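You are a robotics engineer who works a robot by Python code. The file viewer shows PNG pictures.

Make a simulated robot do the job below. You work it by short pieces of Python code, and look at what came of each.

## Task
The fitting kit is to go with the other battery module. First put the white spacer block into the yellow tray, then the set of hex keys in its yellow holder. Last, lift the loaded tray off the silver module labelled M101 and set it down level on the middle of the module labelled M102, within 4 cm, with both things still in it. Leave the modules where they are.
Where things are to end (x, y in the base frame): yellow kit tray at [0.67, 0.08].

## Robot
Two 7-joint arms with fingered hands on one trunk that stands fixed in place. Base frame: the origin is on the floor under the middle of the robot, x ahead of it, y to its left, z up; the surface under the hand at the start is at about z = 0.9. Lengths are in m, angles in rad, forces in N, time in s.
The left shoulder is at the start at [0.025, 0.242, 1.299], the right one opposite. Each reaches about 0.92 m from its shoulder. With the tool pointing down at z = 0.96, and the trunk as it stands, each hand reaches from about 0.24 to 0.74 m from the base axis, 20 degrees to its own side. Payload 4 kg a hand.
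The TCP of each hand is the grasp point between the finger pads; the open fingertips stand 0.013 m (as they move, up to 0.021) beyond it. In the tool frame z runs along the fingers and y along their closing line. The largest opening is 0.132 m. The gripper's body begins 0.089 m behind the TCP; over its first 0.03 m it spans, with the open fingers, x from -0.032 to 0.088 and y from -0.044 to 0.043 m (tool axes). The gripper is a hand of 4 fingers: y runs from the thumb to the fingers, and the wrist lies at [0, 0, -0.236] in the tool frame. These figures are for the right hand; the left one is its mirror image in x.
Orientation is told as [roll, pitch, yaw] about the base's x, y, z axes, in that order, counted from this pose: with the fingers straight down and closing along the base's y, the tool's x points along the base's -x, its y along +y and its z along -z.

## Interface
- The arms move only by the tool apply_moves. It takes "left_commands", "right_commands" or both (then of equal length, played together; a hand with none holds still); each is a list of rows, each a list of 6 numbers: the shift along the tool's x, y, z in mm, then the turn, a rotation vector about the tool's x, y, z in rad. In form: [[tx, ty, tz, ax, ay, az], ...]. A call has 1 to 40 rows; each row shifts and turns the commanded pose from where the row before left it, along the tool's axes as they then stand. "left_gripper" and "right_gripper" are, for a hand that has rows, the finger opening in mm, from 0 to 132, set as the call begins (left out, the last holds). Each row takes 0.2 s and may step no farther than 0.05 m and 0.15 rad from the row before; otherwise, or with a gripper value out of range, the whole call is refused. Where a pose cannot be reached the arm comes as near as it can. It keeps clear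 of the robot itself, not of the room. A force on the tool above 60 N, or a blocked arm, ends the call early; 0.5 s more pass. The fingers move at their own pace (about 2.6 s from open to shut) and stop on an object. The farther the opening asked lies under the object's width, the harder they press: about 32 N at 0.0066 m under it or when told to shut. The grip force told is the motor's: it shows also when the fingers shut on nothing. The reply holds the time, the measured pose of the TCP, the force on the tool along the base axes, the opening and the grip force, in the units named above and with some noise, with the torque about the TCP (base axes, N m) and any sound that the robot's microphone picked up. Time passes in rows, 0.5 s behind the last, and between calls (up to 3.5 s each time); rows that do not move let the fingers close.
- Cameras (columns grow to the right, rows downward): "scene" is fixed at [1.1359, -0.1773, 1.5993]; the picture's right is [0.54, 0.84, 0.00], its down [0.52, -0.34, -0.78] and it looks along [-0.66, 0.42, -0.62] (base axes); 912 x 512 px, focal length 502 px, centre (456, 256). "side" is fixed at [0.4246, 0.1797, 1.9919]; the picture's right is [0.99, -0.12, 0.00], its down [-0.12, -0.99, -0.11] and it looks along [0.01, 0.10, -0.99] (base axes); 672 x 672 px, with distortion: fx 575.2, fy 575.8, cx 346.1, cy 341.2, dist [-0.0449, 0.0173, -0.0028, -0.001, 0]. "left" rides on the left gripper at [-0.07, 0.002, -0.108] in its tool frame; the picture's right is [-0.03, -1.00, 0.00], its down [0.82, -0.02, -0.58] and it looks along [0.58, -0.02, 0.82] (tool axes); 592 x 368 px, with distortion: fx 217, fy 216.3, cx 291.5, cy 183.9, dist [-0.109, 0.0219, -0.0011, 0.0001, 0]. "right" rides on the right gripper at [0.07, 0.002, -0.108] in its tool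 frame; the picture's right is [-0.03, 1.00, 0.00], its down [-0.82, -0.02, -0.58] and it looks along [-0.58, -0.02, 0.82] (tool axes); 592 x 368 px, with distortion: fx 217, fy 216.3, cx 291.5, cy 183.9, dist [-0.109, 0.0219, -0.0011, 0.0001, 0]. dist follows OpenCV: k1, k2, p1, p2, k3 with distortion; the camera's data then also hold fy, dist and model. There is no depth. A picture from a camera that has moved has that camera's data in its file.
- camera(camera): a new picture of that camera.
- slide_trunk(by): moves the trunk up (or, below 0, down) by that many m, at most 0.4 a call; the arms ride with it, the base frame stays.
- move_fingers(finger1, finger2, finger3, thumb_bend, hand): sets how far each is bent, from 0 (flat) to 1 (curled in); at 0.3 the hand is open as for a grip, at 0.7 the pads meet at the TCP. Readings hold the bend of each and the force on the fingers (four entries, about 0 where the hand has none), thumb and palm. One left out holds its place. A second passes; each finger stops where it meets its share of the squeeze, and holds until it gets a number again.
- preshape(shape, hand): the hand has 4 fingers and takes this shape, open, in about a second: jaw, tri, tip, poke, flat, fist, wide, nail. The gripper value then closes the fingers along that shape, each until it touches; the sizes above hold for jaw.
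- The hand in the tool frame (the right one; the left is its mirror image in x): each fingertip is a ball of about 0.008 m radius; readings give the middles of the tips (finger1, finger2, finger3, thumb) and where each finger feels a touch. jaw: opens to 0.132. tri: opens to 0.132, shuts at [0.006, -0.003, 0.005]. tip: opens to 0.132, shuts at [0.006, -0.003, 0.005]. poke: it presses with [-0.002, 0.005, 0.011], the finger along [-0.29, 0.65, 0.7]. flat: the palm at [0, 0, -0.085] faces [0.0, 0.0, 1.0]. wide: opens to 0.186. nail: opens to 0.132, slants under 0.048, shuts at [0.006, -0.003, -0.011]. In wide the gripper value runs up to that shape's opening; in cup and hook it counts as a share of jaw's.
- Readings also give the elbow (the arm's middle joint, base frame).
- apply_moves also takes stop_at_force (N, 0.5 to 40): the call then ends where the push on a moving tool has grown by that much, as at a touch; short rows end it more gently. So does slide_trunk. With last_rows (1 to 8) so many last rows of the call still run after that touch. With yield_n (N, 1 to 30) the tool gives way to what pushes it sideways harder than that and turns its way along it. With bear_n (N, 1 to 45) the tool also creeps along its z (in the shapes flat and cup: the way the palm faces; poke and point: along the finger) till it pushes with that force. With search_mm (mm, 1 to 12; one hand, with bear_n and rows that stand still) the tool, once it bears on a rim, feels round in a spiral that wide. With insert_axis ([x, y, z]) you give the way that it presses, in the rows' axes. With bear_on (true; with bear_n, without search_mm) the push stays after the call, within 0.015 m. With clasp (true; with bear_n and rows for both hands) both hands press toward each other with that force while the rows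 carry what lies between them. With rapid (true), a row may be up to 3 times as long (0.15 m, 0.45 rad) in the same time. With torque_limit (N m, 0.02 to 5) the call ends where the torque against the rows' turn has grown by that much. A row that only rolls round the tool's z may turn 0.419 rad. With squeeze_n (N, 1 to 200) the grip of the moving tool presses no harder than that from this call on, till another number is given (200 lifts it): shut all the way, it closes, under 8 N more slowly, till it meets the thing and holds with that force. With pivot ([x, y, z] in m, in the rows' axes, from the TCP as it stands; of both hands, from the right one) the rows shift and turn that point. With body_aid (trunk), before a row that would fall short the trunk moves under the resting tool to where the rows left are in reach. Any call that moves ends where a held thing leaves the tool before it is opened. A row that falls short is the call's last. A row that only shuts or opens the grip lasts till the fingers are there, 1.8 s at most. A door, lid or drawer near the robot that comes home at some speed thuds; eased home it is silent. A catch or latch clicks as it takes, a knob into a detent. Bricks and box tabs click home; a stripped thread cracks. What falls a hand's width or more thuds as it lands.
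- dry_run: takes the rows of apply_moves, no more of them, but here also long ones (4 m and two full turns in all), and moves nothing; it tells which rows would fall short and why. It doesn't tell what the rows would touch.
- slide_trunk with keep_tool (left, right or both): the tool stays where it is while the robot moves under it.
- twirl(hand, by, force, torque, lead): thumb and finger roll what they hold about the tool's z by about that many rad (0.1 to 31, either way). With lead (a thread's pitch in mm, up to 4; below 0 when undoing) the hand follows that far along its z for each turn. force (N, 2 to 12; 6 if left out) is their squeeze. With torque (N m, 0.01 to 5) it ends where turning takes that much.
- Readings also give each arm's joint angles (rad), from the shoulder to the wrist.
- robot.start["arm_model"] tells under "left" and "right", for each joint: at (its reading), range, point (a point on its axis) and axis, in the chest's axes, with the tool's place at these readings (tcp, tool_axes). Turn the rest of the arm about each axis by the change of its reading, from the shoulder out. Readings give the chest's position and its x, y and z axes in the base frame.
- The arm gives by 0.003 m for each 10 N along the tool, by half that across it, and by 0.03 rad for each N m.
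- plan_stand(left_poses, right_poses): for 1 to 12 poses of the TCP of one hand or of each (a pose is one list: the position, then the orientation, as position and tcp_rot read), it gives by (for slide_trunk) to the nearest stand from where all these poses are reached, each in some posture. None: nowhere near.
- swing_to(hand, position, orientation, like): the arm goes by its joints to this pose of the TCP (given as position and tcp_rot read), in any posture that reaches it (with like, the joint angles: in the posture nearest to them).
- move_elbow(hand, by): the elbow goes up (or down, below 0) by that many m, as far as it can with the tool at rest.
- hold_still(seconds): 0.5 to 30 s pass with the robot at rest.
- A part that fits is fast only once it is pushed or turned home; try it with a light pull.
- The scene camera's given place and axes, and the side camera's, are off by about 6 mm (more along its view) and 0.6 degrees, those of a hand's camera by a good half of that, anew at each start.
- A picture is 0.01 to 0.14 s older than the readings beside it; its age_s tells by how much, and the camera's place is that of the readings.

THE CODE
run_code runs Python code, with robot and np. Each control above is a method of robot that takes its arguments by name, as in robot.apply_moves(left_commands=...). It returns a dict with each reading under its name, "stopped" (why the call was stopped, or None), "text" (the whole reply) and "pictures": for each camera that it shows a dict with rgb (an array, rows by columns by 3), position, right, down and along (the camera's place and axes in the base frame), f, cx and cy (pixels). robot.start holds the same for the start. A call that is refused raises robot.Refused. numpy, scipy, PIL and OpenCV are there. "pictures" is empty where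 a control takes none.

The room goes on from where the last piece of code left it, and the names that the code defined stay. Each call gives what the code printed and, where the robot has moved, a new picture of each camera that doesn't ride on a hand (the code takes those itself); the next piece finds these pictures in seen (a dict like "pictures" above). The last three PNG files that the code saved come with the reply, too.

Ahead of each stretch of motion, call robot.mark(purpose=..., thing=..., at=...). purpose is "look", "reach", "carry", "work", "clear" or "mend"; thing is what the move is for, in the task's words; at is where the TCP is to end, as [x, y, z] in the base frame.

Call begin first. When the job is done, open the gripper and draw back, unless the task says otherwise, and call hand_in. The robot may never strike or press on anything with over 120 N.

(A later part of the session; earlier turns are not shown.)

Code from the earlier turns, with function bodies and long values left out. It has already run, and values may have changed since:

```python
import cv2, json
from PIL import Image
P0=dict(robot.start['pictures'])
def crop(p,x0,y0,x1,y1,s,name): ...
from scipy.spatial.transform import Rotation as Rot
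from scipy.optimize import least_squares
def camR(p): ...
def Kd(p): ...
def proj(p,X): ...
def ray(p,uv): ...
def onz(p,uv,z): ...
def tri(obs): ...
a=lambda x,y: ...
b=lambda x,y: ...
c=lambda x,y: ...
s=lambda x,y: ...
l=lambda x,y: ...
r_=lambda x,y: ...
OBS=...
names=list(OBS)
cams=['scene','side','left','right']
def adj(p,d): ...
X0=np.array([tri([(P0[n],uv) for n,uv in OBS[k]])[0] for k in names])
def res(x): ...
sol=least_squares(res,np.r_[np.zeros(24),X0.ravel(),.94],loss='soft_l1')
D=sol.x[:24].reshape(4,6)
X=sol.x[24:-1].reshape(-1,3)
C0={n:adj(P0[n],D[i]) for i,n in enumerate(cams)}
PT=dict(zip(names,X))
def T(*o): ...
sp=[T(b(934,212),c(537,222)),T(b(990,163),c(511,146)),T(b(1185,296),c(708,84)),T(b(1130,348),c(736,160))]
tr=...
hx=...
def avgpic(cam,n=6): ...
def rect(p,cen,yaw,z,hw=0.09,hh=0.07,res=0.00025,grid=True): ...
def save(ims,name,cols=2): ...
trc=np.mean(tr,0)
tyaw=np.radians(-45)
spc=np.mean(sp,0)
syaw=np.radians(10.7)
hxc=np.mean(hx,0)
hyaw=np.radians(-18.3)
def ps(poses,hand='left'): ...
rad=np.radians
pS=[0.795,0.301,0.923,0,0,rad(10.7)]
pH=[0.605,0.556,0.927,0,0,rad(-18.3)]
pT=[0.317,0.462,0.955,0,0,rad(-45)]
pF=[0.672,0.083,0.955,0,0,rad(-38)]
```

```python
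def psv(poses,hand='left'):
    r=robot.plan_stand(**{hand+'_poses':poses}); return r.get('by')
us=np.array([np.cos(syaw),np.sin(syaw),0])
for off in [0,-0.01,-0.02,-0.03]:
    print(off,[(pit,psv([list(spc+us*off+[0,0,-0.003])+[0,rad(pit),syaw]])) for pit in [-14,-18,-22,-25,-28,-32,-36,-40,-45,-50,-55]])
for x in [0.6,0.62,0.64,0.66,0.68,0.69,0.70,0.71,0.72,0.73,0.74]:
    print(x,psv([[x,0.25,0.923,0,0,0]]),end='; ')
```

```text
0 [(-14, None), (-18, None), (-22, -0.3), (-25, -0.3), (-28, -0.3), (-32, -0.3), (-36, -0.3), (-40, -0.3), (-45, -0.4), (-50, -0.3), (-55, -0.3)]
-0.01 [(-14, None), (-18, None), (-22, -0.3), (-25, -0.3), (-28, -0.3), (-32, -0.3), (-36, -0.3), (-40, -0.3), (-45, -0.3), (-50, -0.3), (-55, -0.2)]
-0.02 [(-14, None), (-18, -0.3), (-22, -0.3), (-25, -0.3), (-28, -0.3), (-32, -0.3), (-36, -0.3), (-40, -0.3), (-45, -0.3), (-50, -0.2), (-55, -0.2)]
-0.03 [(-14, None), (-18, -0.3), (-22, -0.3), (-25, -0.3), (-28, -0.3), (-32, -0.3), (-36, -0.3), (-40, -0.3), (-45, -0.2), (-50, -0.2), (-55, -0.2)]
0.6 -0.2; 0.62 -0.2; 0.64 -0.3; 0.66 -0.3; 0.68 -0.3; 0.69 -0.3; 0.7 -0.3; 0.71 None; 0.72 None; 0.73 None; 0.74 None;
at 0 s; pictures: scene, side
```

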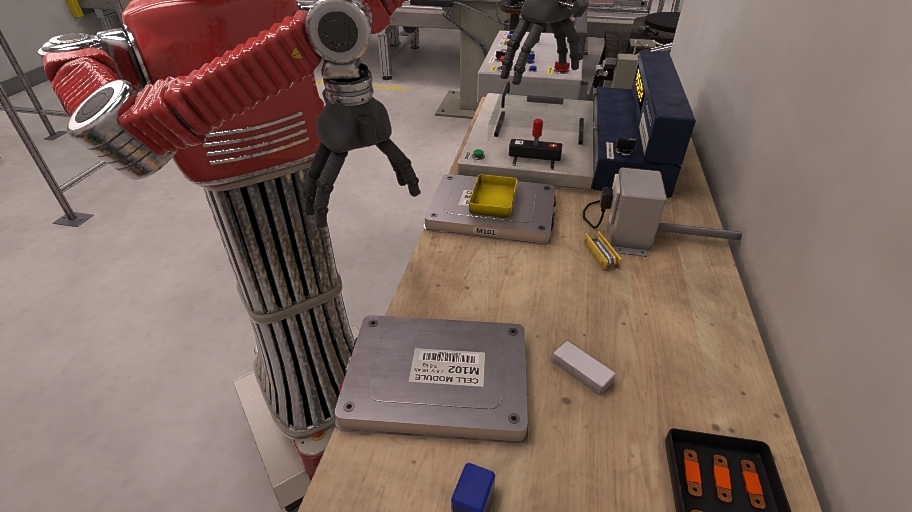

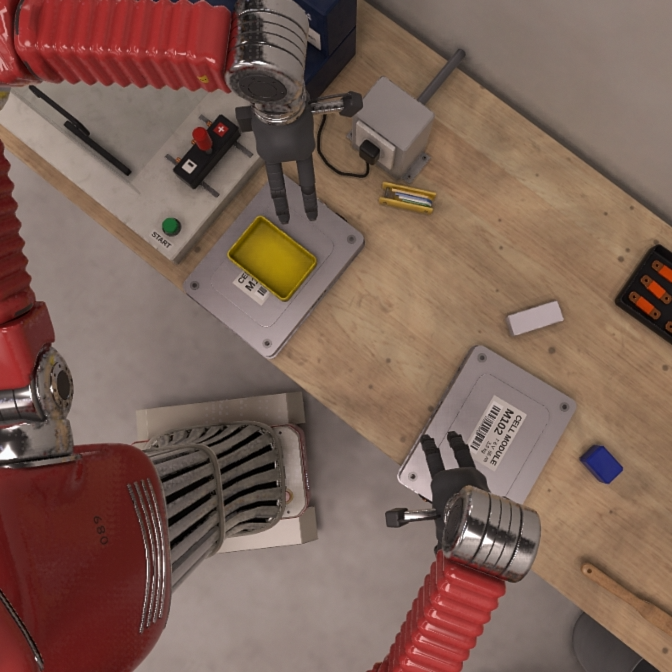

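```python
from scipy.spatial.transform import Slerp
R0=np.diag([-1.,1,-1])
def RM(rpy): return Rot.from_euler('xyz',rpy).as_matrix()@R0
def RPY(R): return Rot.from_matrix(R@R0.T).as_euler('xyz')
def pose_of(r,h='left'): return np.array(r[h+'_position'],float),RM(r[h+'_tcp_rot'])
def rows_of(start,poses):
    p,R=start; rows=[]
    for q,Q in poses:
        rows.append(list(R.T@(np.array(q)-p)*1000)+list(Rot.from_matrix(R.T@Q).as_rotvec())); p,R=np.array(q),Q
    return [[float(x) for x in r] for r in rows]
last=robot.start
def dry(poses,h='left',start=None):
    r=robot.dry_run(**{h+'_commands':rows_of(start or pose_of(last,h),poses)}); return r['text']
for pit in [0,-10,-15,-20,-25,-30,-35,-40]:
    print(pit,dry([(spc+[0,0,-0.003],RM([0,rad(pit),syaw]))]))
print('H',dry([(pH[:3],RM(pH[3:]))]))
print('T',dry([(pT[:3],RM(pT[3:]))]))
print('F',dry([(pF[:3],RM(pF[3:]))]))
```

```text
0 left hand would fall short: row 1 (row 1: joint 1, 2 at its end (1 is at the shoulder); short by 0.231 m and 0.087 rad; no clear posture reaches the last pose from here; with body_aid the robot looks for a place from which the rows are in reach)
left fingertips at the last pose, as now bent (base frame): [[0.797, 0.376, 0.916], [0.762, 0.369, 0.916], [0.789, 0.224, 0.916], [0.825, 0.23, 0.916]]
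-10 left hand would fall short: row 1 (row 1: joint 1, 2 at its end (1 is at the shoulder); short by 0.205 m and 0.087 rad; no clear posture reaches the last pose from here; with body_aid the robot looks for a place from which the rows are in reach)
left fingertips at the last pose, as now bent (base frame): [[0.798, 0.376, 0.919], [0.763, 0.369, 0.913], [0.79, 0.224, 0.913], [0.825, 0.231, 0.919]]
-15 left hand would fall short: row 1 (row 1: joint 1, 2 at its end (1 is at the shoulder); short by 0.193 m and 0.105 rad; the last pose is in reach with the trunk moved by -0.2 m; with body_aid the robot looks for a place from which the rows are in reach)
left fingertips at the last pose, as now bent (base frame): [[0.798, 0.376, 0.921], [0.764, 0.37, 0.911], [0.791, 0.224, 0.911], [0.825, 0.231, 0.921]]
-20 left hand would fall short: row 1 (row 1: joint 1, 2 at its end (1 is at the shoulder); short by 0.18 m and 0.122 rad; the last pose is in reach with the trunk moved by -0.1 m; with body_aid the robot looks for a place from which the rows are in reach)
left fingertips at the last pose, as now bent (base frame): [[0.798, 0.376, 0.922], [0.764, 0.37, 0.91], [0.792, 0.224, 0.91], [0.825, 0.231, 0.922]]
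-25 left hand would fall short: row 1 (row 1: joint 1, 2 at its end (1 is at the shoulder); short by 0.169 m and 0.14 rad; the last pose is in reach with the trunk moved by -0.05 m; with body_aid the robot looks for a place from which the rows are in reach)
left fingertips at the last pose, as now bent (base frame): [[0.798, 0.376, 0.924], [0.765, 0.37, 0.909], [0.793, 0.225, 0.909], [0.825, 0.231, 0.924]]
-30 left hand would fall short: row 1 (row 1: joint 1, 2 at its end (1 is at the shoulder); short by 0.158 m and 0.157 rad; another posture of the arm reaches the last pose; with body_aid the robot looks for a place from which the rows are in reach)
left fingertips at the last pose, as now bent (base frame): [[0.797, 0.376, 0.925], [0.767, 0.37, 0.907], [0.794, 0.225, 0.908], [0.825, 0.231, 0.925]]
-35 left hand would fall short: row 1 (row 1: joint 1, 2 at its end (1 is at the shoulder); short by 0.149 m and 0.157 rad; another posture of the arm reaches the last pose; with body_aid the robot looks for a place from which the rows are in reach)
left fingertips at the last pose, as now bent (base frame): [[0.797, 0.376, 0.927], [0.768, 0.37, 0.906], [0.795, 0.225, 0.906], [0.824, 0.23, 0.927]]
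-40 left hand would fall short: row 1 (row 1: joint 1, 2 at its end (1 is at the shoulder); short by 0.142 m and 0.175 rad; another posture of the arm reaches the last pose; with body_aid the robot looks for a place from which the rows are in reach)
left fingertips at the last pose, as now bent (base frame): [[0.796, 0.376, 0.928], [0.769, 0.371, 0.905], [0.796, 0.225, 0.905], [0.824, 0.23, 0.929]]
H left hand would fall short: row 1 (row 1: joint 1 at its end (1 is at the shoulder); short by 0.064 m and 0.052 rad; another posture of the arm reaches the last pose; with body_aid the robot looks for a place from which the rows are in reach)
left fingertips at the last pose, as now bent (base frame): [[0.644, 0.619, 0.923], [0.61, 0.631, 0.923], [0.563, 0.49, 0.923], [0.597, 0.479, 0.923]]
T every row is in reach
left fingertips at the last pose, as now bent (base frame): [[0.38, 0.501, 0.951], [0.355, 0.526, 0.951], [0.25, 0.421, 0.951], [0.276, 0.396, 0.951]]
F left hand would fall short: row 1 (row 1: joint 1, 2 at its end (1 is at the shoulder); short by 0.21 m and 0.244 rad; the last pose is in reach with the trunk moved by -0.1 m; with body_aid the robot looks for a place from which the rows are in reach)
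left fingertips at the last pose, as now bent (base frame): [[0.73, 0.129, 0.951], [0.702, 0.151, 0.951], [0.61, 0.035, 0.951], [0.639, 0.012, 0.951]]
at 0 s; pictures: scene, side
```

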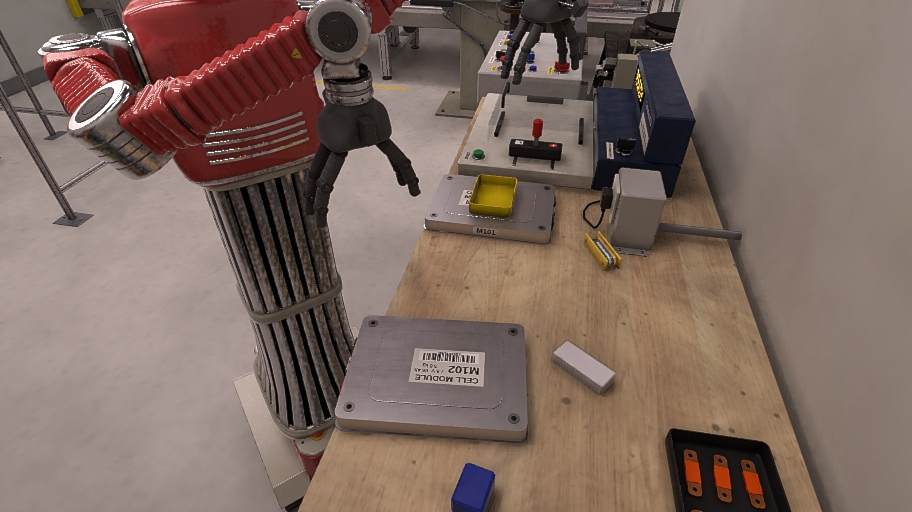

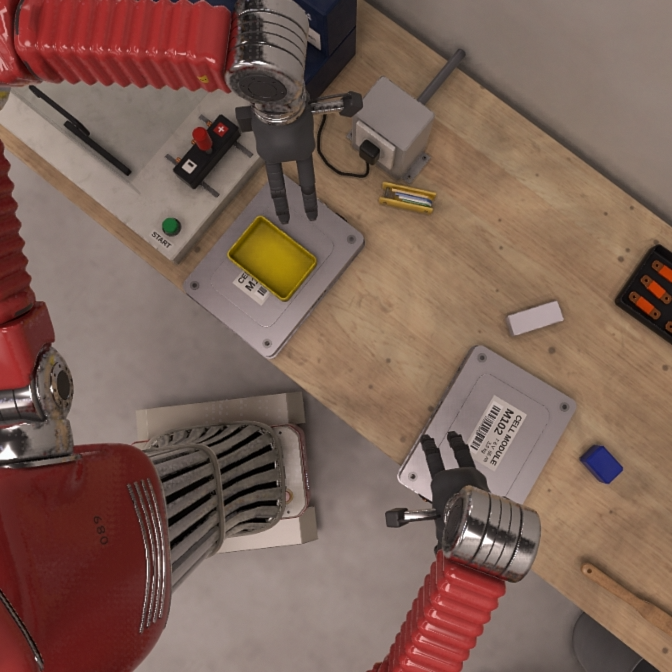

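```python
AM=robot.start['arm_model']
def fk(q,h='left',chest=None):
    m=AM[h]; R=np.eye(3);t=np.zeros(3);pts=[]
    for i in range(7):
        p=np.array(m['point'][i]);ax=np.array(m['axis'][i]);ax=ax/np.linalg.norm(ax)
        pts.append(R@p+t)
        Ri=Rot.from_rotvec(ax*(q[i]-m['at'][i])).as_matrix()
        t=R@(p-Ri@p)+t; R=R@Ri
    P=R@np.array(m['tcp'])+t; Q=R@np.array(m['tool_axes']).T
    cp,cR=chest
    return cp+cR@P,cR@Q,np.array(pts)@cR.T+cp
def chest_of(r,dz=0): return np.array(r['chest position'])+[0,0,dz],np.array(r['chest axes']).T
ch=chest_of(robot.start)
for h in ['left','right']:
    P,Q,pts=fk(robot.start[h+'_joint angles'],h,ch); print(P.round(4),RPY(Q).round(3),pts.round(3))
def ik(p,R,q0,h='left',chest=None,w=0.003):
    rg=np.array(AM[h]['range'])
    def f(q):
        P,Q,_=fk(q,h,chest); return np.r_[(P-p),0.3*Rot.from_matrix(Q@R.T).as_rotvec(),w*(q-q0)]
    s=least_squares(f,np.clip(q0,rg[:,0]+.021,rg[:,1]-.021),bounds=(rg[:,0]+.02,rg[:,1]-.02))
    return s.x,np.linalg.norm(s.fun[:6])
def Rax(ax,deg): return Rot.from_rotvec(np.array(ax,float)/np.linalg.norm(ax)*rad(deg)).as_matrix()
ut=np.array([np.cos(tyaw),np.sin(tyaw),0]);vt=np.array([-ut[1],ut[0],0])
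RS=RM([0,rad(-30),syaw]); RP=Rax(ut,-22)@RM([0,rad(-30),tyaw])
print('place z axis',RP[:,2].round(2),RP[:,2]@vt)
poses={'S':(spc+[0.016,0.003,0],RS),'Sup':(spc+[-0.02,0.003,0.1],RS),'P':(trc-0.025*vt,RP),'H':(np.array(pH[:3]),RM(pH[3:])),'T':(np.array(pT[:3]),RM(pT[3:])),'F':(np.array(pF[:3]),RM(pF[3:]))}
rng=np.random.default_rng(0);rg=np.array(AM['left']['range'])
for dz in [-0.1,-0.2]:
  for k,(p,R) in poses.items():
    sols=[]
    for i in range(14):
        q,e=ik(p,R,rng.uniform(rg[:,0],rg[:,1])*0.7,chest=chest_of(robot.start,dz),w=0.0005)
        if e<0.002: sols.append(q)
    print(dz,k,len(sols))
    for q in sorted(sols,key=lambda q:-fk(q,'left',chest_of(robot.start,dz))[2][3][2])[:7]: print('   ',q.round(2),fk(q,'left',chest_of(robot.start,dz))[2][3].round(2))
```

```text
[0.3867 0.5066 1.2685] [-0.001  0.     0.002] [[0.026 0.17  1.3  ]
 [0.026 0.242 1.3  ]
 [0.028 0.335 1.352]
 [0.062 0.547 1.478]
 [0.17  0.552 1.497]
 [0.387 0.507 1.505]
 [0.387 0.507 1.45 ]]
[0.5414 0.0452 1.2093] [ 0.     0.001 -0.   ] [[ 0.026 -0.17   1.3  ]
 [ 0.026 -0.242  1.3  ]
 [ 0.132 -0.24   1.299]
 [ 0.379 -0.207  1.313]
 [ 0.45  -0.134  1.351]
 [ 0.542  0.045  1.446]
 [ 0.542  0.045  1.391]]
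place z axis [ 0.12 -0.58 -0.8 ] -0.32441882632332836
-0.1 S 11
    [ 1.59  0.27 -2.05  0.5  -1.38  0.87 -1.1 ] [0.37 0.31 1.19]
    [ 1.45  0.3  -1.45  0.5  -1.93  1.02 -1.11] [0.37 0.32 1.16]
    [ 1.43 -0.18  1.36  0.5  -1.26 -1.    1.42] [0.38 0.21 1.15]
    [ 1.42 -0.17  1.3   0.5  -1.21 -1.02  1.43] [0.38 0.21 1.15]
    [ 1.4   0.29 -1.23  0.5  -2.12  1.06 -1.14] [0.37 0.31 1.15]
    [ 1.39 -0.16  1.16  0.5  -1.08 -1.05  1.44] [0.37 0.21 1.14]
    [ 1.39 -0.16  1.15  0.5  -1.08 -1.05  1.44] [0.37 0.21 1.14]
-0.1 Sup 11
    [ 1.9  -0.3   2.21  0.94  1.19  0.84 -1.94] [0.36 0.16 1.29]
    [ 1.5   0.49 -1.24  0.94  1.04 -1.31  2.18] [0.35 0.38 1.18]
    [ 1.44 -0.34  1.1   0.94 -1.03 -1.32  1.24] [0.37 0.15 1.16]
    [ 1.33  0.4  -0.81  0.94 -2.43  1.45 -1.08] [0.35 0.36 1.13]
    [ 1.31 -0.25  0.75  0.94 -0.74 -1.44  1.35] [0.37 0.18 1.13]
    [ 1.29 -0.22  0.67  0.94  2.47  1.46 -1.77] [0.37 0.18 1.12]
    [ 1.24 -0.15  0.48  0.94  2.64  1.52 -1.69] [0.37 0.2  1.1 ]
-0.1 P 13
    [-0.31  2.44 -0.76  2.   -2.81 -0.87 -0.3 ] [0.13 0.49 1.44]
    [2.46 0.41 2.26 2.   0.84 1.13 2.38] [0.24 0.4  1.43]
    [-0.21  2.36 -0.75  2.    0.17  0.85  2.98] [0.1  0.51 1.43]
    [-0.21  2.36 -0.75  2.    0.17  0.85  2.98] [0.1  0.51 1.43]
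    [ 0.32  2.06 -0.87  2.    2.65 -0.92  0.44] [0.   0.57 1.34]
    [ 0.67  1.95 -1.06  2.    2.43 -1.03  0.63] [-0.03  0.58  1.29]
    [ 0.89  1.91 -1.2   2.    2.35 -1.09  0.71] [-0.04  0.58  1.27]
-0.1 H 13
    [ 1.78  0.76 -2.31  0.7  -1.01  1.31 -2.08] [0.3  0.47 1.23]
    [ 1.59  0.83 -1.73  0.7  -1.45  1.47 -2.02] [0.29 0.48 1.19]
    [ 1.54  0.83 -1.61  0.7   1.61 -1.5   1.12] [0.29 0.48 1.19]
    [ 1.47  0.83 -1.42  0.7   1.47 -1.55  1.12] [0.29 0.48 1.17]
    [ 1.51  0.16  1.51  0.7  -1.46 -1.55  0.39] [0.37 0.33 1.17]
    [ 1.43  0.82 -1.3   0.7  -1.76  1.58 -2.03] [0.29 0.48 1.16]
    [ 1.42  0.82 -1.26  0.7   1.36 -1.59  1.11] [0.29 0.48 1.16]
-0.1 T 10
    [-0.18  2.38 -0.41  2.2   2.09 -0.68  1.06] [0.1  0.5  1.44]
    [ 0.31  1.84 -0.48  2.2   1.68 -1.27  1.29] [0.03 0.59 1.29]
    [ 1.67 -0.38  1.67  2.2  -1.59 -1.47 -1.03] [0.36 0.14 1.22]
    [ 1.12  1.69 -1.16  2.2   1.58 -1.49  1.31] [0.02 0.6  1.22]
    [ 1.45 -0.38  1.47  2.2  -1.49 -1.69 -1.02] [0.36 0.14 1.16]
    [ 1.45 -0.38  1.47  2.2   1.65  1.69  2.12] [0.36 0.14 1.15]
    [-0.36  1.32  0.51  2.2   1.45 -1.8   1.29] [0.02 0.59 1.12]
-0.1 F 13
    [ 1.76  0.   -2.19  0.63 -0.96  1.37 -1.72] [0.38 0.22 1.24]
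    [ 1.75  0.01 -2.18  0.63 -0.98  1.37 -1.72] [0.38 0.22 1.24]
    [ 1.72  0.02 -2.06  0.63 -1.1   1.4  -1.7 ] [0.38 0.22 1.23]
    [ 1.63  0.06 -1.73  0.63 -1.42  1.51 -1.67] [0.38 0.23 1.21]
    [ 1.62  0.06 -1.7   0.63 -1.45  1.52 -1.67] [0.38 0.23 1.21]
    [ 1.38 -0.01 -0.86  0.63  0.86 -1.78  1.39] [0.38 0.21 1.14]
    [ 1.3  -0.38  0.43  0.63 -0.54 -1.84  0.98] [0.35 0.12 1.13]
-0.2 S 8
    [ 1.7   0.32 -1.84  0.56 -1.55  1.06 -1.1 ] [0.37 0.32 1.13]
    [ 1.69  0.32 -1.8   0.56 -1.58  1.07 -1.1 ] [0.37 0.33 1.13]
    [ 1.67  0.32 -1.71  0.56 -1.66  1.1  -1.1 ] [0.37 0.33 1.12]
    [ 1.62  0.33 -1.53  0.56 -1.82  1.15 -1.11] [0.37 0.33 1.11]
    [ 1.54 -0.19  1.22  0.56 -1.17 -1.19  1.41] [0.38 0.2  1.09]
    [ 1.4   0.19 -0.49  0.56 -2.74  1.36 -1.3 ] [0.37 0.29 1.06]
    [ 1.37  0.05  0.05  0.56 -0.1  -1.38  1.68] [0.38 0.26 1.05]
-0.2 Sup 11
    [ 1.87  0.45 -1.77  0.83 -1.62  1.24 -0.99] [0.35 0.37 1.18]
    [ 1.74 -0.33  1.45  0.83 -1.4  -1.29  1.25] [0.37 0.16 1.16]
    [ 1.74  0.46 -1.44  0.83  1.26 -1.36  2.13] [0.35 0.37 1.15]
    [ 1.53  0.37 -0.86  0.83 -2.35  1.55 -1.12] [0.36 0.35 1.1 ]
    [ 1.46 -0.16  0.57  0.83 -0.63 -1.6   1.44] [0.38 0.2  1.08]
    [ 1.45 -0.14  0.52  0.83 -0.58 -1.61  1.45] [0.38 0.21 1.08]
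    [ 1.43 -0.11  0.43  0.83 -0.49 -1.63  1.49] [0.38 0.22 1.07]
-0.2 P 10
    [ 0.7   2.06 -0.85  1.99  2.53 -1.23  0.73] [-0.05  0.57  1.22]
    [ 1.93 -0.    1.66  1.99 -1.96 -1.99 -1.07] [0.36 0.27 1.22]
    [ 1.93 -0.    1.66  1.99 -1.96 -1.99 -1.07] [0.36 0.27 1.22]
    [ 1.93 -0.    1.66  1.99 -1.96 -1.99 -1.07] [0.36 0.27 1.22]
    [ 1.08  1.94 -1.06  1.99  2.37 -1.36  0.9 ] [-0.06  0.58  1.16]
    [ 1.61  1.88 -1.42  1.99 -0.91  1.51 -2.11] [-0.05  0.59  1.1 ]
    [-0.28  1.11  0.88  1.99  1.98 -1.94  1.29] [0.   0.57 0.96]
-0.2 H 14
    [ 1.68  0.82 -1.51  0.68 -1.63  1.7  -2.03] [0.29 0.48 1.12]
    [ 1.61  0.81 -1.32  0.68  1.37 -1.75  1.1 ] [0.29 0.48 1.11]
    [ 1.6   0.81 -1.28  0.68 -1.8   1.76 -2.04] [0.29 0.48 1.11]
    [ 1.58  0.19  1.25  0.68 -1.31 -1.77  0.41] [0.37 0.34 1.11]
    [ 1.55  0.2   1.15  0.68 -1.21 -1.8   0.42] [0.37 0.34 1.1 ]
    [ 1.52  0.21  1.06  0.68 -1.11 -1.83  0.44] [0.37 0.34 1.09]
    [ 1.52  0.21  1.06  0.68 -1.1  -1.84  0.44] [0.37 0.34 1.09]
-0.2 T 12
    [ 2.94  0.23  2.55  2.16 -0.1   0.68 -2.91] [0.12 0.34 1.43]
    [ 2.94  0.23  2.55  2.16 -0.1   0.68 -2.91] [0.12 0.34 1.43]
    [ 0.13  2.34 -0.35  2.16 -0.96  1.04 -2.13] [0.03 0.5  1.34]
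    [ 2.05 -0.38  1.72  2.16 -1.95 -1.37 -0.92] [0.33 0.14 1.25]
    [ 0.86  1.7  -0.61  2.16 -1.37  1.72 -1.84] [0.02 0.6  1.14]
    [ 1.    1.68 -0.73  2.16  1.76 -1.75  1.31] [0.02 0.6  1.13]
    [ 1.57  1.64 -1.26  2.16 -1.41  1.81 -1.82] [0.03 0.6  1.11]
-0.2 F 10
    [ 1.77  0.02 -1.72  0.54 -1.35  1.65 -1.72] [0.37 0.22 1.16]
    [ 1.64  0.   -1.23  0.54  1.3  -1.79  1.42] [0.38 0.21 1.13]
    [ 1.56 -0.05 -0.84  0.54  0.9  -1.89  1.37] [0.38 0.2  1.11]
    [ 1.55 -0.05 -0.82  0.54 -2.26  1.89 -1.78] [0.38 0.2  1.11]
    [ 1.54 -0.06 -0.78  0.54  0.84 -1.9   1.36] [0.38 0.2  1.11]
    [ 1.5  -0.38  0.54  0.54 -0.62 -1.94  0.99] [0.36 0.13 1.1 ]
    [ 1.5  -0.11 -0.53  0.54 -2.58  1.95 -1.84] [0.38 0.19 1.1 ]
at 0 s; pictures: none, as the robot has not moved
```

```python
q0=np.array(robot.start['left_joint angles'])
pre=np.array([0.755,0.295,1.135])
for seed in [[1.8,0.45,-2.0,0.9,-1.4,1.1,-1.0],[2.0,0.4,-2.4,0.9,-1.0,1.0,-1.0]]:
    q1,e=ik(pre,RS,np.array(seed),chest=ch); print(q1.round(2),e)
    for t in np.linspace(0,1,9):
        P,Q,pts=fk(q0+(q1-q0)*t,'left',ch); print(round(t,2),P.round(3),Q[:,2].round(2),'elbow',pts[3].round(2),'wrist',pts[5].round(2))
ch1=chest_of(robot.start,-0.1)
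q,e=ik(pre,RS,np.array([1.8,0.45,-2.0,0.9,-1.4,1.1,-1.0]),chest=ch); qpre=q.copy()
seq=[(pre-[0,0,.1],RS),poses['S'],(pre-[0,0,.1],RS),(poses['P'][0]+[0,0,.08],RP),poses['P'],(poses['P'][0]+[0,0,.08],RP),(poses['H'][0]+[0,-0.03,.14],poses['H'][1]),poses['H'],(poses['T'][0]+[0,0,.08],poses['T'][1]),poses['T'],(poses['F'][0]+[0,0,.06],poses['F'][1]),poses['F']]
for (p0,Ra),(p1,Rb) in zip(seq[:-1],seq[1:]):
    sl=Slerp([0,1],Rot.from_matrix([Ra,Rb]))
    for t in np.linspace(0,1,12)[1:]:
        q,e=ik(p0+(p1-p0)*t,sl(t).as_matrix(),q,chest=ch1)
    print(p1.round(2),q.round(2),round(e,4),fk(q,'left',ch1)[2][3].round(2))
print('console',T(('scene',np.array([693,121])),('side',np.array([357,-0.]))))
```

```text
[ 1.89  0.52 -2.05  1.08 -1.55  1.01 -0.78] 3.841842169369332e-05
0.0 [0.387 0.507 1.269] [-0. -0. -1.] elbow [0.06 0.55 1.48] wrist [0.39 0.51 1.5 ]
0.12 [0.385 0.565 1.214] [ 0.11 -0.15 -0.98] elbow [0.03 0.58 1.41] wrist [0.36 0.6  1.45]
0.25 [0.404 0.581 1.139] [ 0.18 -0.27 -0.94] elbow [0.04 0.59 1.34] wrist [0.36 0.65 1.36]
0.38 [0.447 0.554 1.067] [ 0.21 -0.37 -0.91] elbow [0.07 0.59 1.28] wrist [0.4  0.64 1.28]
0.5 [0.506 0.495 1.016] [ 0.21 -0.41 -0.89] elbow [0.13 0.58 1.24] wrist [0.46 0.59 1.23]
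0.62 [0.57  0.423 0.994] [ 0.2  -0.39 -0.9 ] elbow [0.2  0.55 1.23] wrist [0.52 0.52 1.21]
0.75 [0.633 0.358 1.004] [ 0.22 -0.3  -0.93] elbow [0.26 0.5  1.26] wrist [0.58 0.43 1.22]
0.88 [0.695 0.314 1.048] [ 0.32 -0.12 -0.94] elbow [0.31 0.45 1.31] wrist [0.62 0.34 1.27]
1.0 [0.755 0.295 1.135] [ 0.49  0.09 -0.87] elbow [0.34 0.39 1.38] wrist [0.64 0.27 1.34]
[ 2.06  0.39 -2.49  1.08 -1.16  0.8  -0.84] 4.259990127002861e-05
0.0 [0.387 0.507 1.269] [-0. -0. -1.] elbow [0.06 0.55 1.48] wrist [0.39 0.51 1.5 ]
0.12 [0.384 0.557 1.199] [ 0.11 -0.21 -0.97] elbow [0.03 0.58 1.4 ] wrist [0.36 0.61 1.43]
0.25 [0.407 0.553 1.113] [ 0.18 -0.39 -0.9 ] elbow [0.04 0.6  1.33] wrist [0.37 0.65 1.33]
0.38 [0.455 0.501 1.036] [ 0.19 -0.52 -0.83] elbow [0.09 0.59 1.27] wrist [0.41 0.62 1.23]
0.5 [0.512 0.419 0.986] [ 0.16 -0.57 -0.81] elbow [0.15 0.57 1.23] wrist [0.48 0.55 1.18]
0.62 [0.568 0.337 0.965] [ 0.12 -0.54 -0.83] elbow [0.23 0.53 1.24] wrist [0.54 0.46 1.16]
0.75 [0.623 0.283 0.975] [ 0.14 -0.4  -0.9 ] elbow [0.29 0.48 1.28] wrist [0.59 0.38 1.19]
0.88 [0.686 0.27  1.023] [ 0.27 -0.18 -0.95] elbow [0.33 0.42 1.35] wrist [0.62 0.31 1.25]
1.0 [0.755 0.295 1.135] [ 0.49  0.09 -0.87] elbow [0.34 0.36 1.43] wrist [0.64 0.27 1.34]
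[0.81 0.3  0.92] [ 1.58  0.28 -1.97  0.5  -1.45  0.89 -1.09] 0.0 [0.37 0.31 1.18]
[0.76 0.3  1.03] [ 1.89  0.52 -2.05  1.08 -1.55  1.02 -0.78] 0.0 [0.34 0.39 1.28]
[0.3  0.44 1.04] [ 2.15  1.91 -1.87  2.   -1.04  1.62 -2.04] 0.0 [-0.05  0.59  1.14]
[0.3  0.44 0.96] [ 2.09  1.94 -2.05  2.   -1.12  1.45 -2.18] 0.0 [-0.06  0.58  1.14]
[0.3  0.44 1.04] [ 2.15  1.91 -1.87  2.   -1.04  1.62 -2.04] 0.0 [-0.05  0.59  1.14]
[0.6  0.53 1.07] [ 1.93  0.79 -1.99  0.77 -1.28  1.62 -1.96] 0.0 [0.28 0.48 1.28]
[0.6  0.56 0.93] [ 1.68  0.81 -1.99  0.7  -1.26  1.39 -2.04] 0.0 [0.29 0.48 1.21]
[0.32 0.46 1.03] [ 2.16  1.66 -1.88  2.17 -1.46  1.81 -1.82] 0.0 [0.03 0.6  1.19]
[0.32 0.46 0.96] [ 2.04  1.69 -2.02  2.2  -1.61  1.61 -1.84] 0.0 [0.02 0.6  1.18]
[0.67 0.08 1.01] [ 1.75  0.04 -1.85  0.61 -1.26  1.55 -1.69] 0.0001 [0.38 0.23 1.25]
[0.67 0.08 0.96] [ 1.67  0.05 -1.87  0.63 -1.29  1.46 -1.68] 0.0 [0.38 0.23 1.22]
[0.5213 0.847  1.1192] [array([-5.1,  1.9]), array([ 3.6, -6.3])]
console [0.5213107  0.84695045 1.11915316]
at 0 s; pictures: none, as the robot has not moved
```

```python
for pre in [np.array([0.755,0.295,1.135]),np.array([0.72,0.29,1.14])]:
  for seed in [[1.5,0.5,-1.0,1,-2.2,1.4,-1.0],[1.6,0.5,-1.3,1,-2.0,1.3,-1.0],[1.7,0.5,-1.6,1,-1.8,1.2,-1.0]]:
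    q1,e=ik(pre,RS,np.array(seed),chest=ch)
    path=np.array([fk(q0+(q1-q0)*t,'left',ch)[0] for t in np.linspace(0,1,21)])
    print(q1.round(2),round(e,4),'elbow',fk(q1,'left',ch)[2][3].round(2),'minz',path[:,2].min().round(3),'maxy',path[:,1].max().round(3)); print('   ',path[::4].round(2).tolist())
```

```text
[ 1.41  0.51 -1.06  1.08 -2.24  1.44 -0.93] 0.0 elbow [0.34 0.39 1.26] minz 1.034 maxy 0.615
    [[0.39, 0.51, 1.27], [0.4, 0.6, 1.2], [0.45, 0.61, 1.11], [0.55, 0.54, 1.04], [0.66, 0.43, 1.05], [0.76, 0.3, 1.14]]
[ 1.54  0.55 -1.34  1.08 -2.04  1.33 -0.86] 0.0 elbow [0.34 0.4  1.29] minz 1.026 maxy 0.607
    [[0.39, 0.51, 1.27], [0.4, 0.59, 1.2], [0.45, 0.6, 1.09], [0.55, 0.52, 1.03], [0.66, 0.41, 1.04], [0.76, 0.3, 1.14]]
[ 1.68  0.57 -1.62  1.08 -1.85  1.21 -0.81] 0.0 elbow [0.34 0.41 1.33] minz 1.015 maxy 0.597
    [[0.39, 0.51, 1.27], [0.39, 0.59, 1.19], [0.45, 0.58, 1.08], [0.55, 0.5, 1.02], [0.66, 0.39, 1.03], [0.76, 0.3, 1.14]]
[ 1.38  0.6  -1.05  1.29 -2.23  1.51 -0.84] 0.0 elbow [0.33 0.42 1.25] minz 1.05 maxy 0.601
    [[0.39, 0.51, 1.27], [0.39, 0.59, 1.2], [0.44, 0.59, 1.11], [0.53, 0.53, 1.06], [0.63, 0.42, 1.06], [0.72, 0.29, 1.14]]
[ 1.53  0.65 -1.33  1.29 -2.05  1.39 -0.76] 0.0 elbow [0.33 0.43 1.29] minz 1.045 maxy 0.595
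    [[0.39, 0.51, 1.27], [0.39, 0.59, 1.2], [0.44, 0.58, 1.11], [0.53, 0.51, 1.05], [0.63, 0.4, 1.06], [0.72, 0.29, 1.14]]
[ 1.7   0.66 -1.63  1.29 -1.88  1.25 -0.7 ] 0.0 elbow [0.32 0.44 1.33] minz 1.036 maxy 0.587
    [[0.39, 0.51, 1.27], [0.39, 0.58, 1.19], [0.44, 0.57, 1.09], [0.53, 0.49, 1.04], [0.63, 0.38, 1.05], [0.72, 0.29, 1.14]]
at 0 s; pictures: none, as the robot has not moved
```

```python
pre=np.array([0.725,0.288,1.19])
q1,e=ik(pre,RS,np.array([1.7,0.6,-1.6,1.3,-1.85,1.3,-0.7]),chest=ch)
path=np.array([fk(q0+(q1-q0)*t,'left',ch)[0] for t in np.linspace(0,1,21)]);print(q1.round(2),e,path[::2].round(2).tolist())
def show(r,h='left'):
    print('stopped',r['stopped'],'t',r['t'])
    for k in ['position','tcp_rot','ft_force','torque','gripper_width','gripper_force','bend','finger forces','fingertips','joint angles','elbow']: print(' ',k,r[h+'_'+k])
robot.mark(purpose='reach',thing='white spacer block',at=[0.81,0.304,0.93])
try:
    last=robot.swing_to(hand='left',position=pre.tolist(),orientation=RPY(RS).tolist(),like=q1.tolist())
    print(last['text'])
except robot.Refused as e: print('refused',e)
```

```text
[ 1.76  0.63 -1.59  1.23 -1.85  1.33 -0.76] 6.8903204927078715e-06 [[0.39, 0.51, 1.27], [0.38, 0.56, 1.24], [0.39, 0.58, 1.2], [0.41, 0.59, 1.15], [0.44, 0.57, 1.11], [0.49, 0.53, 1.07], [0.54, 0.49, 1.06], [0.59, 0.43, 1.07], [0.64, 0.38, 1.09], [0.69, 0.33, 1.13], [0.72, 0.29, 1.19]]
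t: 5.7
left_position: [0.7244, 0.288, 1.1906]
left_tcp_rot: [-0.002, -0.522, 0.19]
left_ft_force: [0.8, 0.0, -0.5]
left_torque: [0.02, 0.01, 0.0]
left_gripper_width: 0.1318
left_gripper_force: 0.0
left_shape: jaw
left_bend: [0.3, 0.3, 0.3, 0.3]
left_finger forces: [0.1, 0.0, 0.0, 0.1, 0.0, 0.1]
left_fingertips: [[-0.0177, 0.0736, 0.0053], [0.0185, 0.0736, 0.005], [0.0177, -0.0741, 0.0047], [-0.018, -0.074, 0.0046]]
left_joint angles: [1.719, 0.63, -1.522, 1.234, -1.887, 1.356, -0.759]
left_elbow: [0.3287, 0.427, 1.3444]
right_position: [0.5424, 0.0462, 1.2052]
right_tcp_rot: [-0.001, 0.002, 0.0]
right_ft_force: [0.0, 0.1, -0.8]
right_torque: [0.02, -0.01, 0.0]
right_gripper_width: 0.1321
right_gripper_force: 0.0
right_shape: jaw
right_bend: [0.3, 0.3, 0.3, 0.3]
right_finger forces: [0.1, 0.0, 0.0, 0.1, 0.1, 0.0]
right_fingertips: [[0.018, 0.0743, 0.0049], [-0.0181, 0.0746, 0.0051], [-0.0179, -0.074, 0.0049], [0.0174, -0.0741, 0.0049]]
right_joint angles: [1.576, -0.023, -1.082, 1.131, 1.335, -2.004, -0.473]
right_elbow: [0.38, -0.2084, 1.314]
trunk travel left (down, up): [-0.525, 0.23]
chest position: [0.0066, -0.0, 1.304]
chest axes: [[0.9998, 0.0003, -0.0199], [-0.0003, 1.0, -0.0001], [0.0199, 0.0001, 0.9998]]
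at 6 s; pictures: scene, side
```

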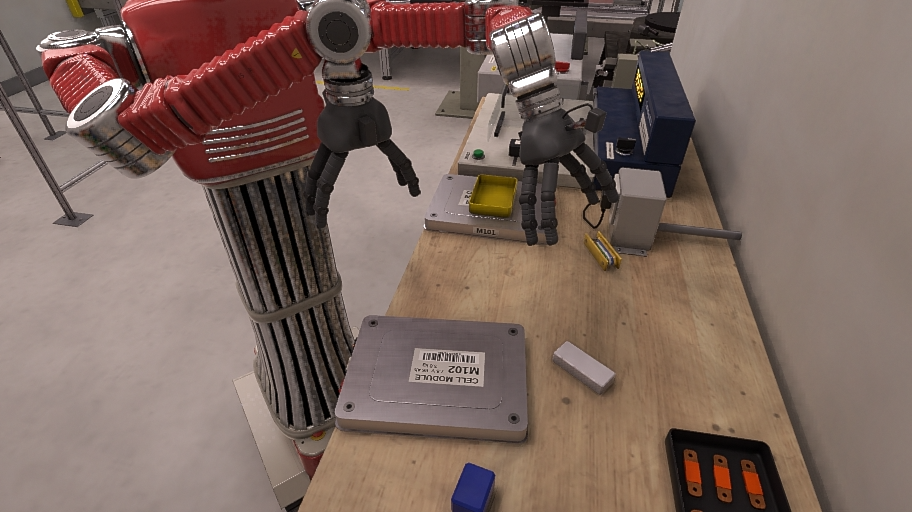

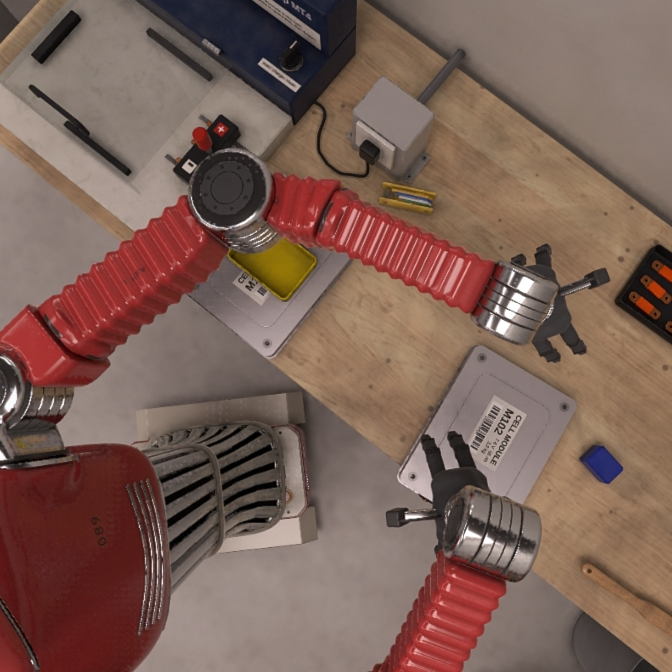

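```python
L1=avgpic('left',4); L1r=last
robot.mark(purpose='reach',thing='white spacer block',at=[0.725,0.288,1.07])
last=robot.slide_trunk(by=-0.12)
print(last['text'])
L2=avgpic('left',4); L2r=last
crop(L1,0,0,592,368,2,'a.png');crop(L2,0,0,592,368,2,'b.png')
save([rect(L,spc,syaw,0.923,hh=0.04) for L in [L1,L2]]+[rect(adj(L,D[2]),spc,syaw,0.923,hh=0.04) for L in [L1,L2]],'c.png')
```

```text
t: 7.7
left_position: [0.7245, 0.2876, 1.0729]
left_tcp_rot: [-0.002, -0.522, 0.19]
left_ft_force: [-0.3, -0.1, -0.5]
left_torque: [0.02, -0.05, -0.02]
left_gripper_width: 0.1318
left_gripper_force: 0.2
left_shape: jaw
left_bend: [0.3, 0.3, 0.3, 0.3]
left_finger forces: [0.0, 0.0, 0.0, 0.0, 0.0, 0.0]
left_fingertips: [[-0.0177, 0.0736, 0.0053], [0.0185, 0.0736, 0.005], [0.0177, -0.0741, 0.0047], [-0.018, -0.074, 0.0046]]
left_joint angles: [1.686, 0.654, -1.368, 1.304, -1.979, 1.442, -0.752]
left_elbow: [0.3351, 0.4317, 1.2028]
right_position: [0.5401, 0.0447, 1.0887]
right_tcp_rot: [-0.001, 0.001, 0.0]
right_ft_force: [-0.1, -0.4, 0.8]
right_torque: [-0.04, -0.01, -0.06]
right_gripper_width: 0.1321
right_gripper_force: 0.2
right_shape: jaw
right_bend: [0.3, 0.3, 0.3, 0.3]
right_finger forces: [0.0, 0.0, 0.1, 0.0, 0.0, 0.0]
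right_fingertips: [[0.018, 0.0743, 0.0049], [-0.0181, 0.0746, 0.0051], [-0.0179, -0.074, 0.0049], [0.0174, -0.0741, 0.0049]]
right_joint angles: [1.623, -0.002, -1.089, 1.197, 1.367, -2.011, -0.422]
right_elbow: [0.3911, -0.2145, 1.1891]
trunk travel left (down, up): [-0.411, 0.345]
chest position: [0.0184, 0.0004, 1.1839]
chest axes: [[0.9976, 0.0001, -0.0686], [-0.0001, 1.0, 0.0], [0.0686, 0.0, 0.9976]]
at 8 s; pictures: scene, side, a.png, b.png, c.png
```

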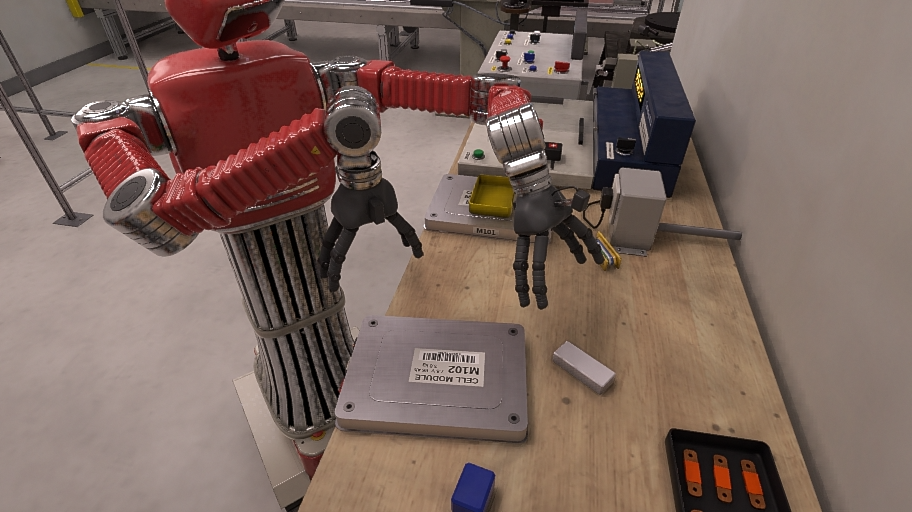

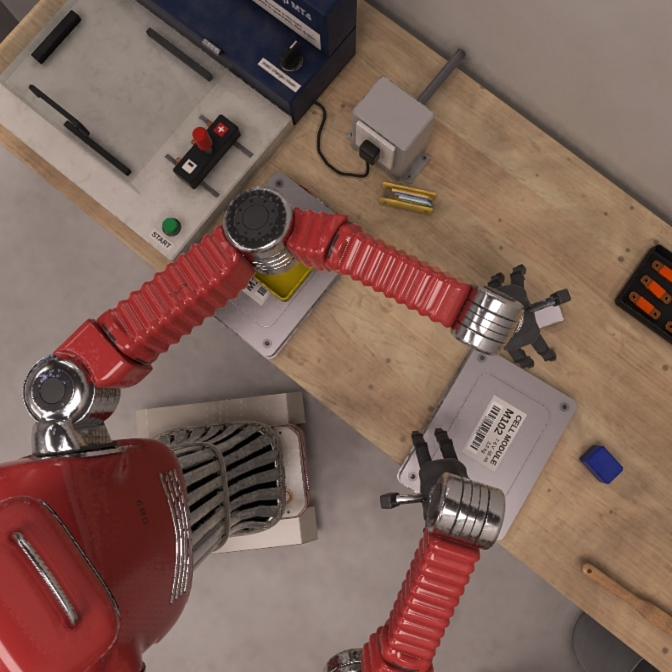

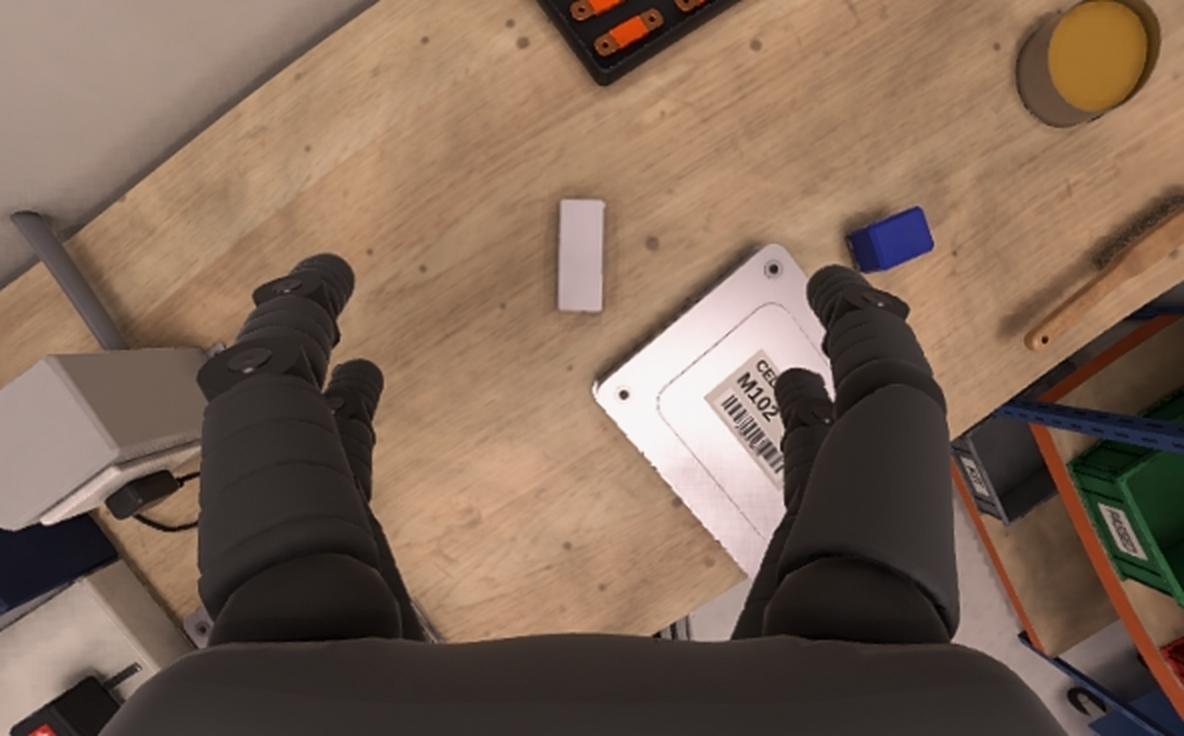

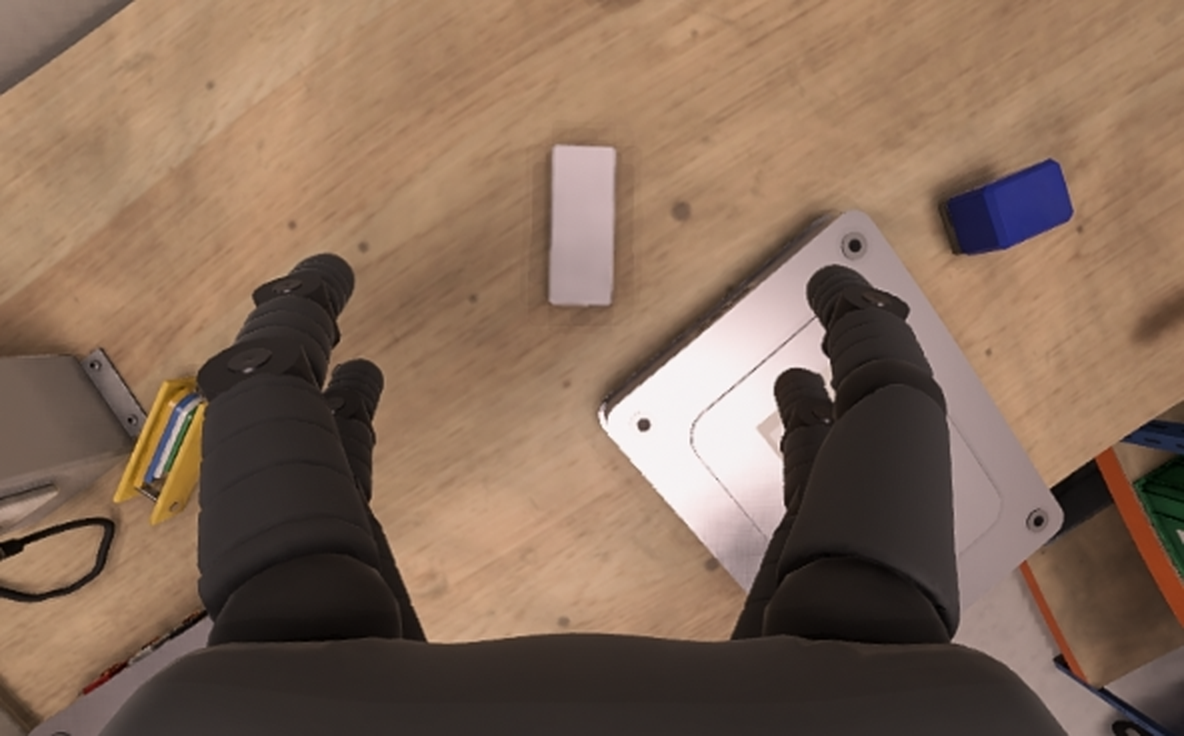

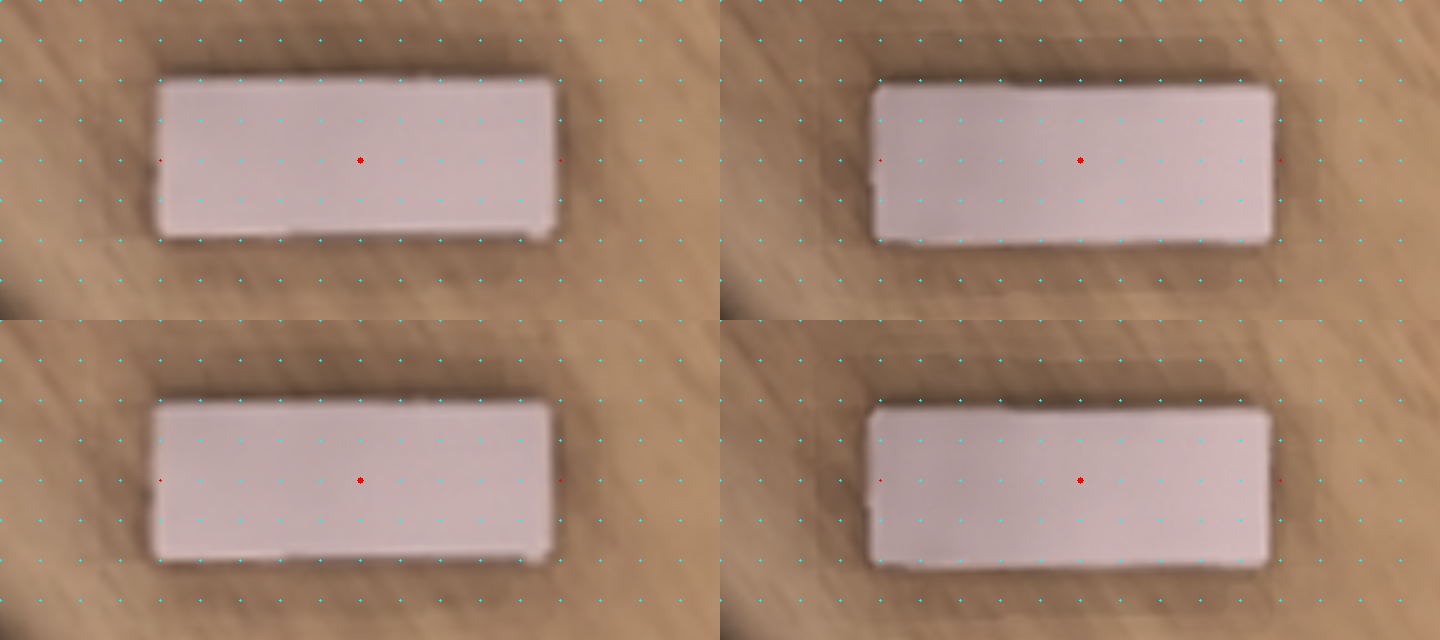

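```python
from scipy.interpolate import CubicSpline, PchipInterpolator
def path(start,wps,step=0.035,astep=0.11,n=None,ease=True):
    """smooth path through waypoints [(p,R)], eased at both ends"""
    Ps=np.array([start[0]]+[np.array(w[0],float) for w in wps]);Rs=Rot.from_matrix([start[1]]+[w[1] for w in wps])
    seg=np.maximum(np.linalg.norm(np.diff(Ps,axis=0),axis=1)/step,(Rs[:-1].inv()*Rs[1:]).magnitude()/astep)+1e-6
    S=np.r_[0,np.cumsum(seg)]
    f=PchipInterpolator(S,Ps) if len(S)>2 else (lambda s:Ps[0]+(Ps[1]-Ps[0])*s/S[-1])
    sl=Slerp(S,Rs)
    n=n or int(np.ceil(S[-1]))+(2 if ease else 0)
    w=np.ones(n)
    if ease and n>3: w[0]=.5;w[-1]=.3;w[-2]=.7
    ts=np.minimum(np.cumsum(w)/w.sum()*S[-1],S[-1])
    return [(np.array(f(t)),sl(t).as_matrix()) for t in ts]
CMD={'left':None,'right':None}
def go(wps,h='left',grip=None,hold=0,check=True,kw={},**pk):
    global last
    st=CMD[h] or pose_of(last,h)
    poses=path(st,wps,**pk); rows=rows_of(st,poses)+[[0.]*6]*hold
    if check:
        t=robot.dry_run(**{h+'_commands':rows})['text']
        if 'every row is in reach' not in t: print('DRY',t); return None
    args={h+'_commands':rows}; args.update(kw)
    if grip is not None: args[h+'_gripper']=grip
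    last=robot.apply_moves(**args)
    CMD[h]=poses[-1] if last['stopped'] is None else None
    P,Q=pose_of(last,h)
    print(len(rows),'rows; err mm',((P-poses[-1][0])*1000).round(1),'rot',Rot.from_matrix(Q@poses[-1][1].T).as_rotvec().round(3))
    return last
def tips(r,h='left'):
    P,Q=pose_of(r,h); return P+np.array(r[h+'_fingertips'])@Q.T
vs=np.array([-us[1],us[0],0])
spc2=spc-0.0012*us-0.0005*vs
ballS=spc2+0.002*us; ballS[2]=0.9168
tS=ballS-RS@np.array([0.018,0,0.008])
print(tS)
robot.mark(purpose='reach',thing='white spacer block',at=tS.tolist())
go([(tS+[-0.012,-0.002,0.04],RS)],grip=58,step=0.02)
print(last['text'])
L3=avgpic('left',4); L3r=last
crop(L3,0,0,592,368,2,'a.png');save([rect(L3,spc,syaw,0.923,hh=0.04)],'c.png',1)
```

```text
[0.8071162  0.30305203 0.9327282 ]
9 rows; err mm [ 0.2  0.5 -3.7] rot [-0.002  0.     0.002]
t: 9.8
left_position: [0.7953, 0.3016, 0.969]
left_tcp_rot: [-0.002, -0.523, 0.19]
left_ft_force: [0.3, -0.5, -0.5]
left_torque: [0.01, -0.03, 0.01]
left_gripper_width: 0.0573
left_gripper_force: 0.1
left_shape: jaw
left_bend: [0.53, 0.53, 0.53, 0.52]
left_finger forces: [0.1, 0.0, 0.0, 0.0, 0.1, 0.0]
left_fingertips: [[-0.0182, 0.0361, 0.0051], [0.0178, 0.0354, 0.0035], [0.0182, -0.0364, 0.0051], [-0.0183, -0.0372, 0.0052]]
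left_joint angles: [1.557, 0.475, -1.398, 0.88, -2.012, 1.194, -0.937]
left_elbow: [0.3687, 0.3759, 1.1612]
right_position: [0.5421, 0.0451, 1.0874]
right_tcp_rot: [-0.001, 0.002, 0.0]
right_ft_force: [0.0, 0.5, -0.2]
right_torque: [0.04, 0.0, -0.01]
right_gripper_width: 0.1321
right_gripper_force: 0.0
right_shape: jaw
right_bend: [0.3, 0.3, 0.3, 0.3]
right_finger forces: [0.0, 0.1, 0.0, 0.0, 0.0, 0.1]
right_fingertips: [[0.018, 0.0743, 0.0049], [-0.0181, 0.0746, 0.0051], [-0.0179, -0.074, 0.0049], [0.0174, -0.0741, 0.0049]]
right_joint angles: [1.621, -0.002, -1.089, 1.196, 1.365, -2.011, -0.422]
right_elbow: [0.3878, -0.2142, 1.1921]
left joints allow a turn about the tool's z of: [2.094, -4.189]
trunk travel left (down, up): [-0.411, 0.345]
chest position: [0.0194, -0.0003, 1.1832]
chest axes: [[0.9976, 0.0, -0.0693], [0.0, 1.0, -0.0001], [0.0693, 0.0001, 0.9976]]
at 10 s; pictures: scene, side, a.png, c.png
```

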